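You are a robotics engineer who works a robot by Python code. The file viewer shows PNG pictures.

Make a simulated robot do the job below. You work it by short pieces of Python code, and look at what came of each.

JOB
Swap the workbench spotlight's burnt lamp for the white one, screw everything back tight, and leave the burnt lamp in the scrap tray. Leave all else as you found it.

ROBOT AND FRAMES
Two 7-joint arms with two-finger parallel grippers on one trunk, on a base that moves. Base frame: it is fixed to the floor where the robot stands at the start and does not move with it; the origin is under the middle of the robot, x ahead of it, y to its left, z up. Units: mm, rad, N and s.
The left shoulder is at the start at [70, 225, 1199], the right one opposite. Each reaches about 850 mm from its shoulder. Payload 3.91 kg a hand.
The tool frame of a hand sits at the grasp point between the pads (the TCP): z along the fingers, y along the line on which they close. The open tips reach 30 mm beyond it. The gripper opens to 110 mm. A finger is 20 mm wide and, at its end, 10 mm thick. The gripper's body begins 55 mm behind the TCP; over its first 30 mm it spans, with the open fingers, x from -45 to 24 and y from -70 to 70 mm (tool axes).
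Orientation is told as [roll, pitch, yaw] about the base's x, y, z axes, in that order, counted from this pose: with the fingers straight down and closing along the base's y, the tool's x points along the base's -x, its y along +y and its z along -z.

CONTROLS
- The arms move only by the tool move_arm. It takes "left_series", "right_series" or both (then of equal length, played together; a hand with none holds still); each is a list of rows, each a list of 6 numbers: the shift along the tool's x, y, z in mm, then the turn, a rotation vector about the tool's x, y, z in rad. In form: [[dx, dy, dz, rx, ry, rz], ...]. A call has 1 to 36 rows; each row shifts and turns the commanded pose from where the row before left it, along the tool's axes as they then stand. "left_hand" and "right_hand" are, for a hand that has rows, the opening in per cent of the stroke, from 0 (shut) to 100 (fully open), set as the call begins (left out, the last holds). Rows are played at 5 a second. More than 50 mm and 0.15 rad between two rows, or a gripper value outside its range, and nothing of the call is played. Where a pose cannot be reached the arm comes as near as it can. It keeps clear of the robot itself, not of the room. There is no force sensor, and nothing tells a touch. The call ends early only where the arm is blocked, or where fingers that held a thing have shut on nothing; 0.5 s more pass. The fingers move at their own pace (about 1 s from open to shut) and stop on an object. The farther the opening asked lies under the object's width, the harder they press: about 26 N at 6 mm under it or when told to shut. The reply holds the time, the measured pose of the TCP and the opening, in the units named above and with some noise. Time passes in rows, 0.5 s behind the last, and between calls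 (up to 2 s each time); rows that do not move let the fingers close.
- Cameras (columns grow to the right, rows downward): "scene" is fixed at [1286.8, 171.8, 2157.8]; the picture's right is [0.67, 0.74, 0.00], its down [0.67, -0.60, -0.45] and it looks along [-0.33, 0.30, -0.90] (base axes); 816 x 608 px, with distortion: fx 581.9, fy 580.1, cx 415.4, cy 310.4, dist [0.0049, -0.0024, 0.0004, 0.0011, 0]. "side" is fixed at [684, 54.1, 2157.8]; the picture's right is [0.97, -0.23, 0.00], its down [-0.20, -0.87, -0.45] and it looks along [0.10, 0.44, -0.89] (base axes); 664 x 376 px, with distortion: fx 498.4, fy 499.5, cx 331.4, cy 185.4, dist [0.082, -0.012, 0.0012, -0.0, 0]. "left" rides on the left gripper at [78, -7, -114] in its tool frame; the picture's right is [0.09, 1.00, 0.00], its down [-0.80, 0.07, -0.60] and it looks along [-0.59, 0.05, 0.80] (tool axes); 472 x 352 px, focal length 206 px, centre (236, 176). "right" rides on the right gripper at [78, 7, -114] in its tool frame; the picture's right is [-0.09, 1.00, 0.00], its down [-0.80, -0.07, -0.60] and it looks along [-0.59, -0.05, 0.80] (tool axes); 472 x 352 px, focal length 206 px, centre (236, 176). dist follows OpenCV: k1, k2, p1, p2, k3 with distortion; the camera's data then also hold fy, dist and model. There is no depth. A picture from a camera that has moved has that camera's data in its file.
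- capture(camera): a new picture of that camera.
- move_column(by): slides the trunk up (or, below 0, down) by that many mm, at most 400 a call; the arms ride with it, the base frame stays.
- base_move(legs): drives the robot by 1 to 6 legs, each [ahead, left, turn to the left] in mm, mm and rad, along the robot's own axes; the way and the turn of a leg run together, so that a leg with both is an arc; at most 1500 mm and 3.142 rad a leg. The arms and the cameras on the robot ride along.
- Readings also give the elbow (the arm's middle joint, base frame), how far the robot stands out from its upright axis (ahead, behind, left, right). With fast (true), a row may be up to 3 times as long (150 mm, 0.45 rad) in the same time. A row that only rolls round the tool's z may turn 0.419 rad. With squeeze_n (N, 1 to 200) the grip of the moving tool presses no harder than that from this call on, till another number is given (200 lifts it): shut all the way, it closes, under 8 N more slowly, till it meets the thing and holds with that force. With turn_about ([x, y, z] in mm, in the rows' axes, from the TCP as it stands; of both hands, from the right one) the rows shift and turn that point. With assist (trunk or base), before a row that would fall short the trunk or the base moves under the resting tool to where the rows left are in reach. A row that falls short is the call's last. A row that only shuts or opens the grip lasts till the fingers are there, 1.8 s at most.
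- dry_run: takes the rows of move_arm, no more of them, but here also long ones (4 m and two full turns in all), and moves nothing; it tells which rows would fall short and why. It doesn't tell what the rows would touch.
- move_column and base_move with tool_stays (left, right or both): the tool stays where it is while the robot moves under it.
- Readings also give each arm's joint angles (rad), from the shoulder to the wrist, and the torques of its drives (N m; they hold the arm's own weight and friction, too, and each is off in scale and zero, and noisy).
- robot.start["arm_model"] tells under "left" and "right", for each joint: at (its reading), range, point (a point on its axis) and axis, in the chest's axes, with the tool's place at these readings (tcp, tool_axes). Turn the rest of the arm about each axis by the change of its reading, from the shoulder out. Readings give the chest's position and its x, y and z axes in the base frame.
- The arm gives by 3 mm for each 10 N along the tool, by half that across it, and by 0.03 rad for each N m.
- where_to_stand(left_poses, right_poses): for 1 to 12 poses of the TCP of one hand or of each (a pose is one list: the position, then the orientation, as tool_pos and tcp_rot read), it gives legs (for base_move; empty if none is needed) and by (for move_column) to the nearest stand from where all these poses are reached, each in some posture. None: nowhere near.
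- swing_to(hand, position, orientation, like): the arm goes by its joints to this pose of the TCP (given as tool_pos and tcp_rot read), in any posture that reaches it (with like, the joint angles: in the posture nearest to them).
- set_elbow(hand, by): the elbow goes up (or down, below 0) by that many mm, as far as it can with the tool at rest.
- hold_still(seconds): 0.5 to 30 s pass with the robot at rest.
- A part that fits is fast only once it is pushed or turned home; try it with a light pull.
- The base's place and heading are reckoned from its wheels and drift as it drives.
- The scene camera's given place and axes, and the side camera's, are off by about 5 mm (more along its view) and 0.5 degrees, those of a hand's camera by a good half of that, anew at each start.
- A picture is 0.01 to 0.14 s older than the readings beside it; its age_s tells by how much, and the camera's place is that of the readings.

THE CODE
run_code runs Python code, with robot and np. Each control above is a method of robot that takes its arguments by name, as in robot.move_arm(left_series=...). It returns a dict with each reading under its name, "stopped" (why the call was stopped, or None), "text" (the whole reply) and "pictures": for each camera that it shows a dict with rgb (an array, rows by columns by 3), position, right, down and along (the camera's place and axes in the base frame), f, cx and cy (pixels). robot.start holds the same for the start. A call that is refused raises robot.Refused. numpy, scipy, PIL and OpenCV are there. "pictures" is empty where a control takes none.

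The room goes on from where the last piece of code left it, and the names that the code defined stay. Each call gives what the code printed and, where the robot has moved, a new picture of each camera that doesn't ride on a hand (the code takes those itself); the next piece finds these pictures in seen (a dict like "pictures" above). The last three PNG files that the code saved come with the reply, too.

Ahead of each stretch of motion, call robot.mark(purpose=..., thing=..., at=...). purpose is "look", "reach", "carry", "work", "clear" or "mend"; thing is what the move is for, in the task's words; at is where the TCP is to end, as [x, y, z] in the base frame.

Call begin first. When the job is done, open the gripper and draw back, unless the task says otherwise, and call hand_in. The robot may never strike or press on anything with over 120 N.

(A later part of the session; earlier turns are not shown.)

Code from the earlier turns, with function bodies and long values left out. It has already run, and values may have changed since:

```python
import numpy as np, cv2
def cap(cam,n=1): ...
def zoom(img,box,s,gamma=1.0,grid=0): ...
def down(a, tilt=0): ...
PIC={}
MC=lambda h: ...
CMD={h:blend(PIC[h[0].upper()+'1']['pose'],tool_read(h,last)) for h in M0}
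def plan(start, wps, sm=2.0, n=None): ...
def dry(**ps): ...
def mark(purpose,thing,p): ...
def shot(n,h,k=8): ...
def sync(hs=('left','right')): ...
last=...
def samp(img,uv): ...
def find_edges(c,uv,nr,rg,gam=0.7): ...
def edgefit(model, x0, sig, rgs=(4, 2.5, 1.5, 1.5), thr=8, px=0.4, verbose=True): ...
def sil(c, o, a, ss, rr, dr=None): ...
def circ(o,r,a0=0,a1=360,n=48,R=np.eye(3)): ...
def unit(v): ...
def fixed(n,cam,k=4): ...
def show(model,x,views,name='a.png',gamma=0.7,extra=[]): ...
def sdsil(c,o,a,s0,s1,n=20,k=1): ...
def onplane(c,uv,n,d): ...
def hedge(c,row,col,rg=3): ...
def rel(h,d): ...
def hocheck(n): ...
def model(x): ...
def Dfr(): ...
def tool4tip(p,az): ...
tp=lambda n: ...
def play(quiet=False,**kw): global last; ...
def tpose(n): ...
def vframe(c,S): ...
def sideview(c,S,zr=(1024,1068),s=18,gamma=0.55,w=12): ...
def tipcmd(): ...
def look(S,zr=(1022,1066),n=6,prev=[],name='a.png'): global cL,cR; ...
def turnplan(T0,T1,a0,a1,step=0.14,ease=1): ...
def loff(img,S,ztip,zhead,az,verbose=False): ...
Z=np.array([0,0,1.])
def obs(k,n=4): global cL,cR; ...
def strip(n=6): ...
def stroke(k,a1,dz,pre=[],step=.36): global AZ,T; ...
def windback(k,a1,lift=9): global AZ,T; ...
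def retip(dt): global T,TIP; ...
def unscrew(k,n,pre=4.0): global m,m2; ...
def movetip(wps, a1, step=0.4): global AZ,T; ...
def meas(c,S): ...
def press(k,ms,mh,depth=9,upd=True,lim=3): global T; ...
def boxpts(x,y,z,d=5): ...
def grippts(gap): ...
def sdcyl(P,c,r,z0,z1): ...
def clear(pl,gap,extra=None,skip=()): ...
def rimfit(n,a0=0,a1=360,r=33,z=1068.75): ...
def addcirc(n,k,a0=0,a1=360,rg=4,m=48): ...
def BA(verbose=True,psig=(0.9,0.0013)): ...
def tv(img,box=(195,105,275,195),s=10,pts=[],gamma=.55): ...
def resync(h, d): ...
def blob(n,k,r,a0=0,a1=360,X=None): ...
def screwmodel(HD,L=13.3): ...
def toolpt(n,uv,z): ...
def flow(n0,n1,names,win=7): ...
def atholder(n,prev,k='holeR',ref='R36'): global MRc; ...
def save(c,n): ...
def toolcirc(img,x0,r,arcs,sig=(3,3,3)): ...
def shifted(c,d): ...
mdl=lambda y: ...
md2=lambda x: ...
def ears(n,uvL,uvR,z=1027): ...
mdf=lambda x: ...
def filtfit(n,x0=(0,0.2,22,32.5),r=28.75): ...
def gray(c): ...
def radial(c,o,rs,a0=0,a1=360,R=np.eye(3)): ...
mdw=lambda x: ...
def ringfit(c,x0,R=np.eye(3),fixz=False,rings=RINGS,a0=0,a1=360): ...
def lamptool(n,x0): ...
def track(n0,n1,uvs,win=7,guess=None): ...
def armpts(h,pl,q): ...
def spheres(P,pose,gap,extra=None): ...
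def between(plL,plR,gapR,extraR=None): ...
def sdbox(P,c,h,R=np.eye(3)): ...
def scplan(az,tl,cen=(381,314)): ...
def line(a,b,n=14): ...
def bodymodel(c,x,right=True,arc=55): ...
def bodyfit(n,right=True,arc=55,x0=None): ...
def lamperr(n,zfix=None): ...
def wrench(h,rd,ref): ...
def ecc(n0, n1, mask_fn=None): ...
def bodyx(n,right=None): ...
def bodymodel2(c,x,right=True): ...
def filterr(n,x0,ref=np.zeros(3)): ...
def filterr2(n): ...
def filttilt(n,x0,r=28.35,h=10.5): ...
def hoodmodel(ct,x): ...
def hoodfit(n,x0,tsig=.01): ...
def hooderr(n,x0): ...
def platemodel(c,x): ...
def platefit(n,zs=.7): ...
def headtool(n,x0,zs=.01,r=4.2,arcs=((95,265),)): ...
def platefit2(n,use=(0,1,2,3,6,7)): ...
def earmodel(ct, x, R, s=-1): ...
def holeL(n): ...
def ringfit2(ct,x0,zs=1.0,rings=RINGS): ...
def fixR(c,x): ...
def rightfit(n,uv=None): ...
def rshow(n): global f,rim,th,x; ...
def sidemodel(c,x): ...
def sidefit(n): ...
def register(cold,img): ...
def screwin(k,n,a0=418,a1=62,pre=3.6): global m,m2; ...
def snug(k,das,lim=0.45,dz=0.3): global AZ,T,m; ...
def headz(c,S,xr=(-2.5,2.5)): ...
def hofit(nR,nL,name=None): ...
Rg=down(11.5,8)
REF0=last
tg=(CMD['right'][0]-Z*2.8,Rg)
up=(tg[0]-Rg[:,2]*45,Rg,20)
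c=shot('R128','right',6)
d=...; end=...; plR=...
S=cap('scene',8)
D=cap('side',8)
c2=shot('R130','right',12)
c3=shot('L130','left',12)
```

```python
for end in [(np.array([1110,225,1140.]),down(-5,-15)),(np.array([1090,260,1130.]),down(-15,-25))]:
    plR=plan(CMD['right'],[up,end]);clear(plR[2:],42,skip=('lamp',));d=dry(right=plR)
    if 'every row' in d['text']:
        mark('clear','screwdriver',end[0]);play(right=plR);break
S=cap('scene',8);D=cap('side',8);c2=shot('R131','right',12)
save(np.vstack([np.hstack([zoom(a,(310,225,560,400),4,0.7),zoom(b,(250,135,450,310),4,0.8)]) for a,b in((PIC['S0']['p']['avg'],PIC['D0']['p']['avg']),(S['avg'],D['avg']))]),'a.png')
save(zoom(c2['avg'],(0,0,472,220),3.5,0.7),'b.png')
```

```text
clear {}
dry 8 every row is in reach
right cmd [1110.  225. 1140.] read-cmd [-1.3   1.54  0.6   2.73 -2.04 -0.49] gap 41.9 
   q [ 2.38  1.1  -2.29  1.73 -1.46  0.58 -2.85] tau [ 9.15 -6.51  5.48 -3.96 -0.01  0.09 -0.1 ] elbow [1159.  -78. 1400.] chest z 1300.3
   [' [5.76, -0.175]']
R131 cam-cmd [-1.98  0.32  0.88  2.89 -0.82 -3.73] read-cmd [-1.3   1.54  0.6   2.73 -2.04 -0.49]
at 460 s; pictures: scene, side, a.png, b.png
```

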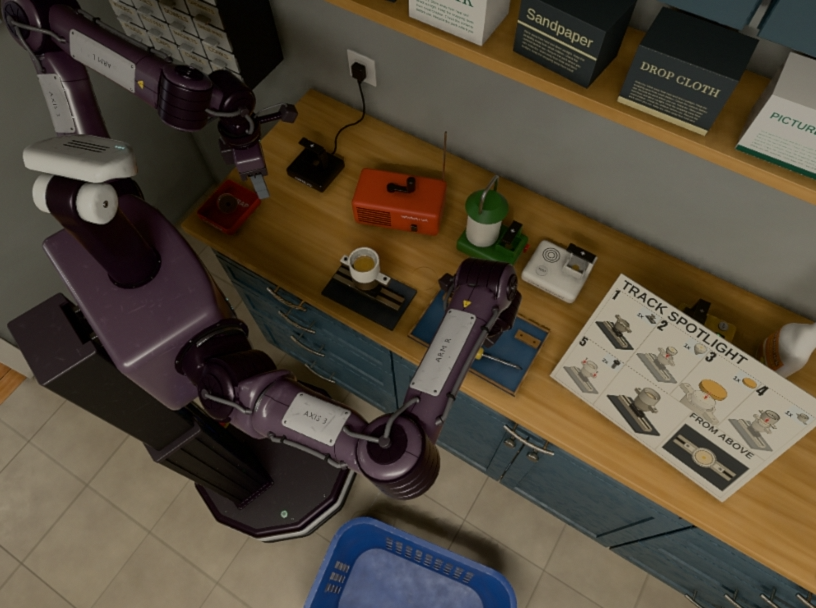

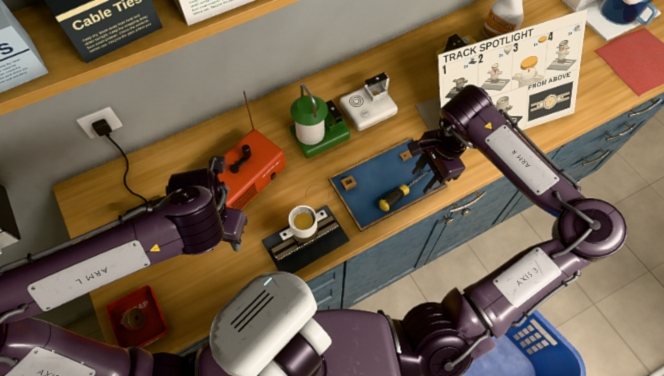

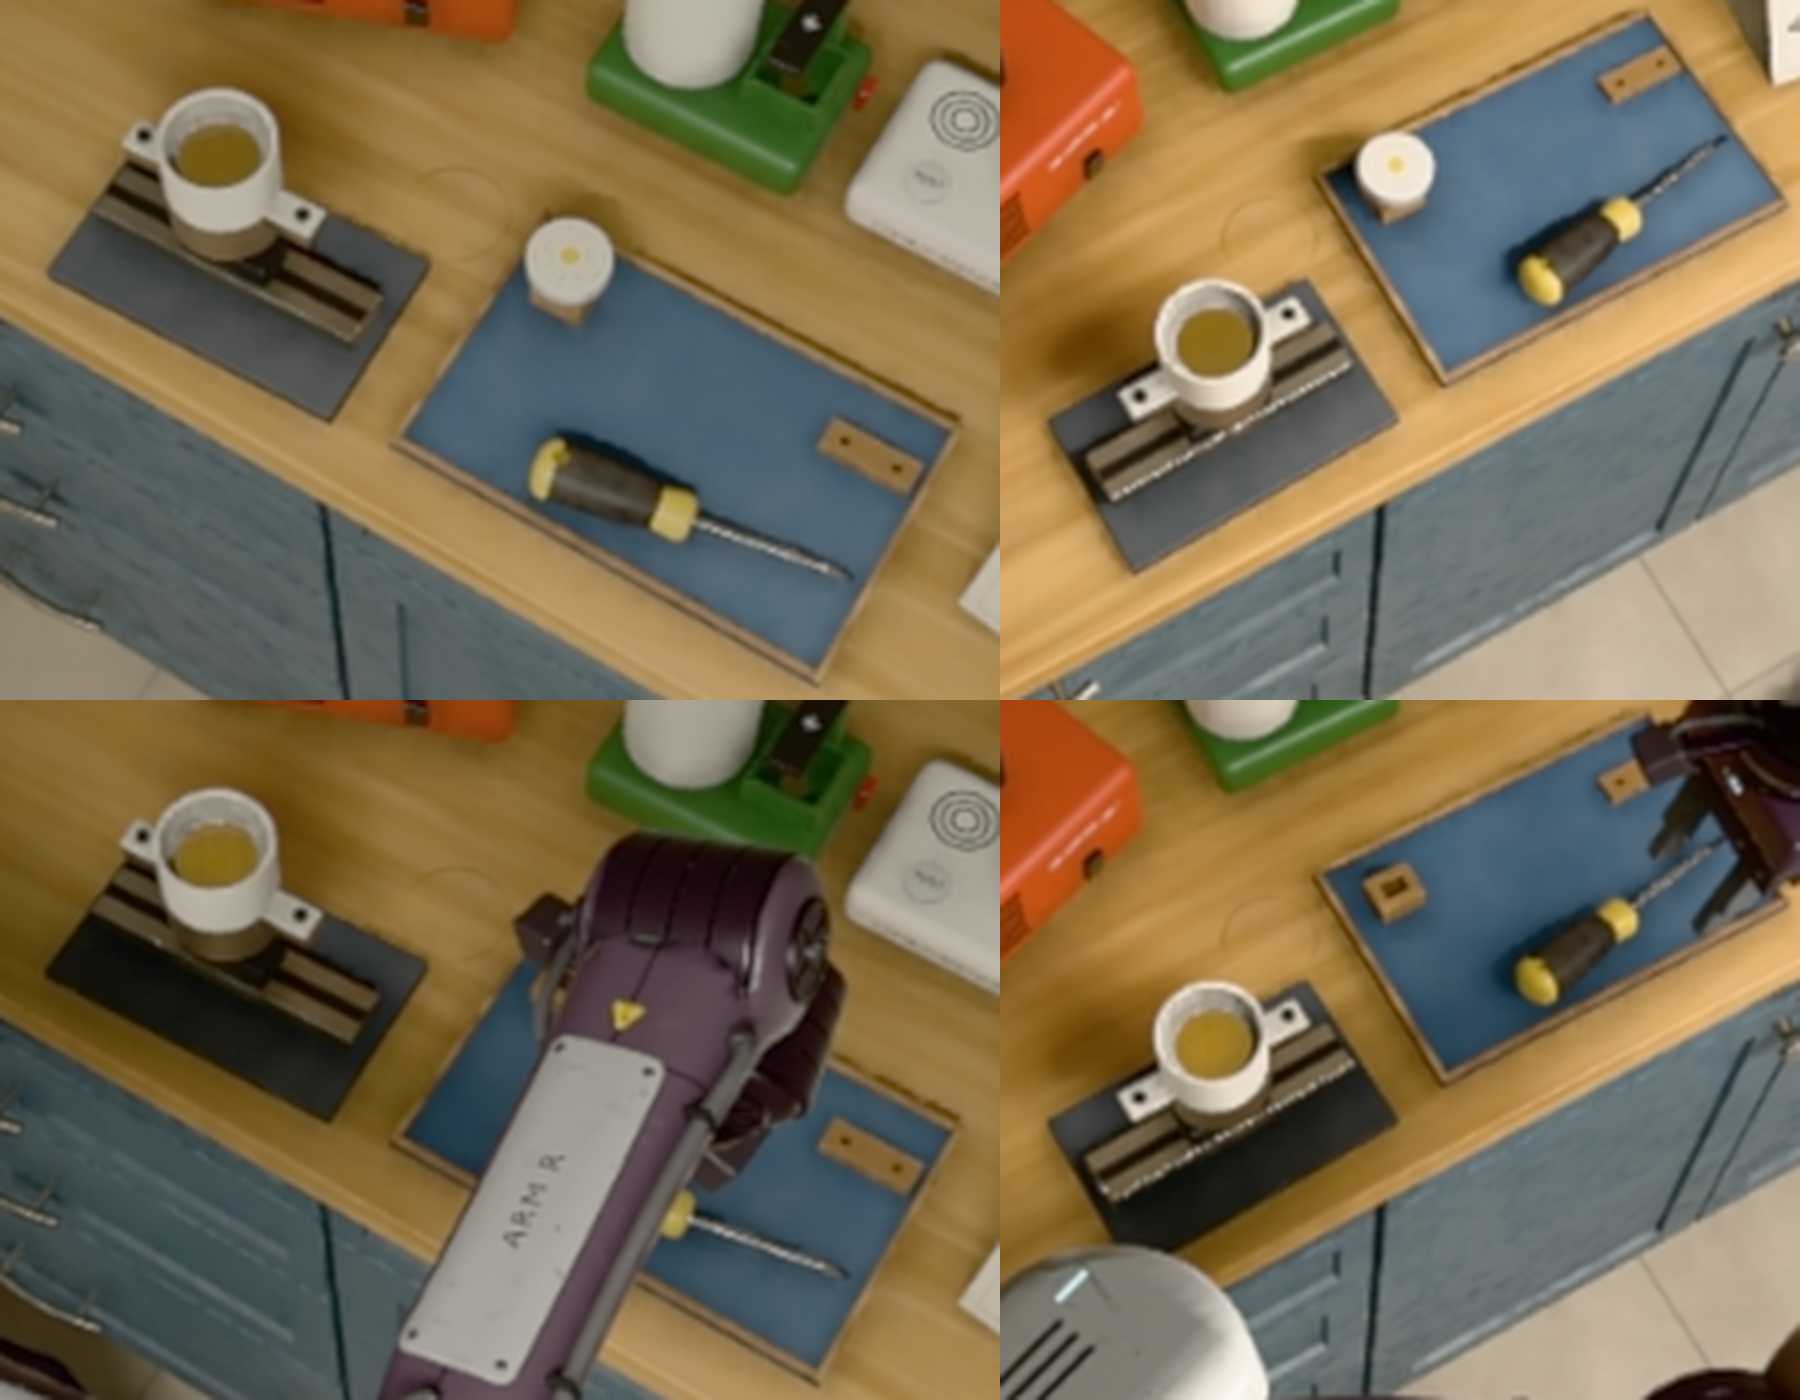

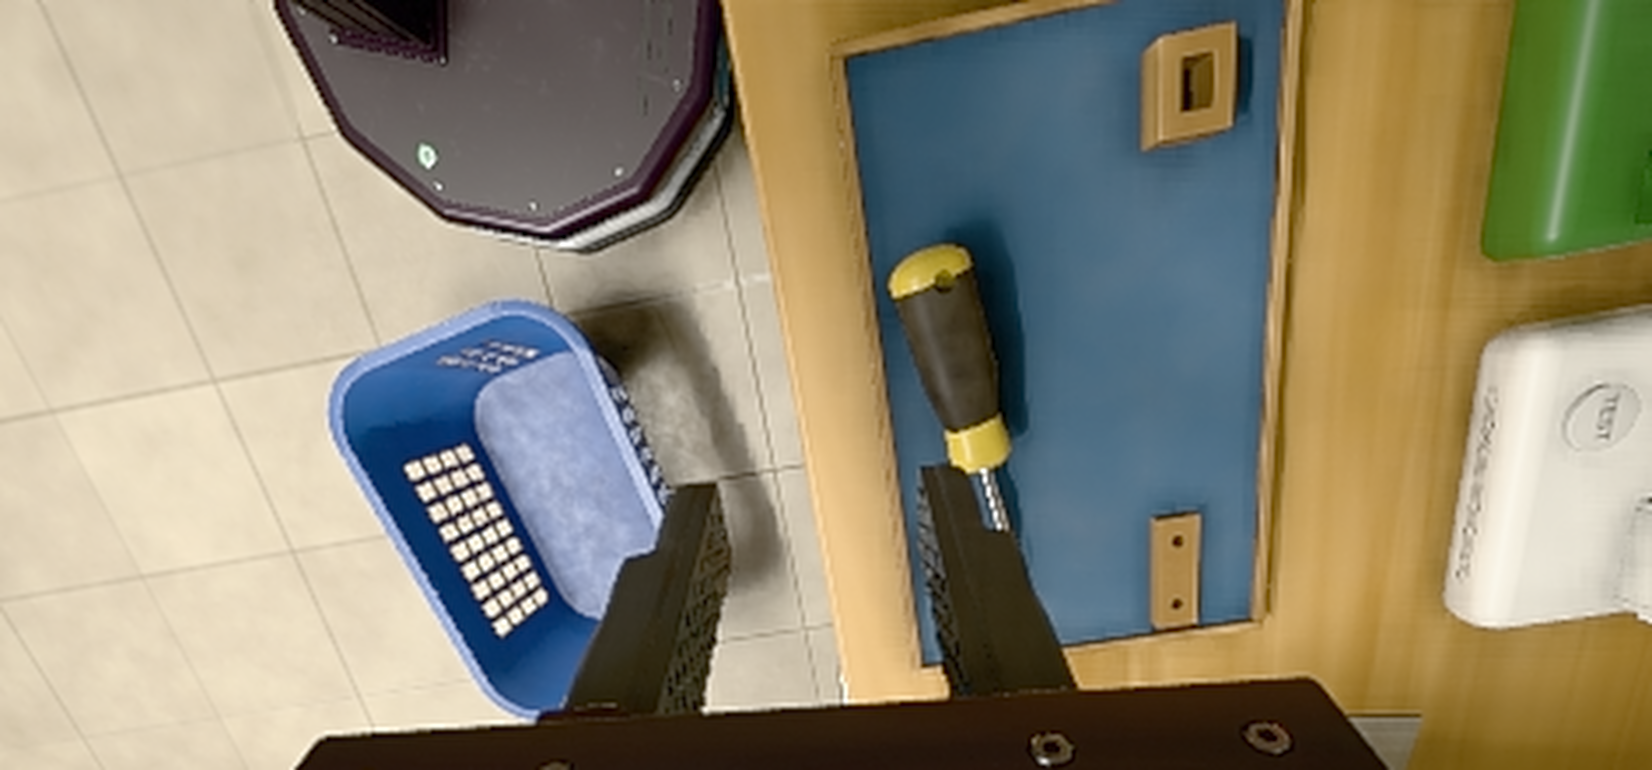

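Request:
hand_in()

```text
Handed in.
```

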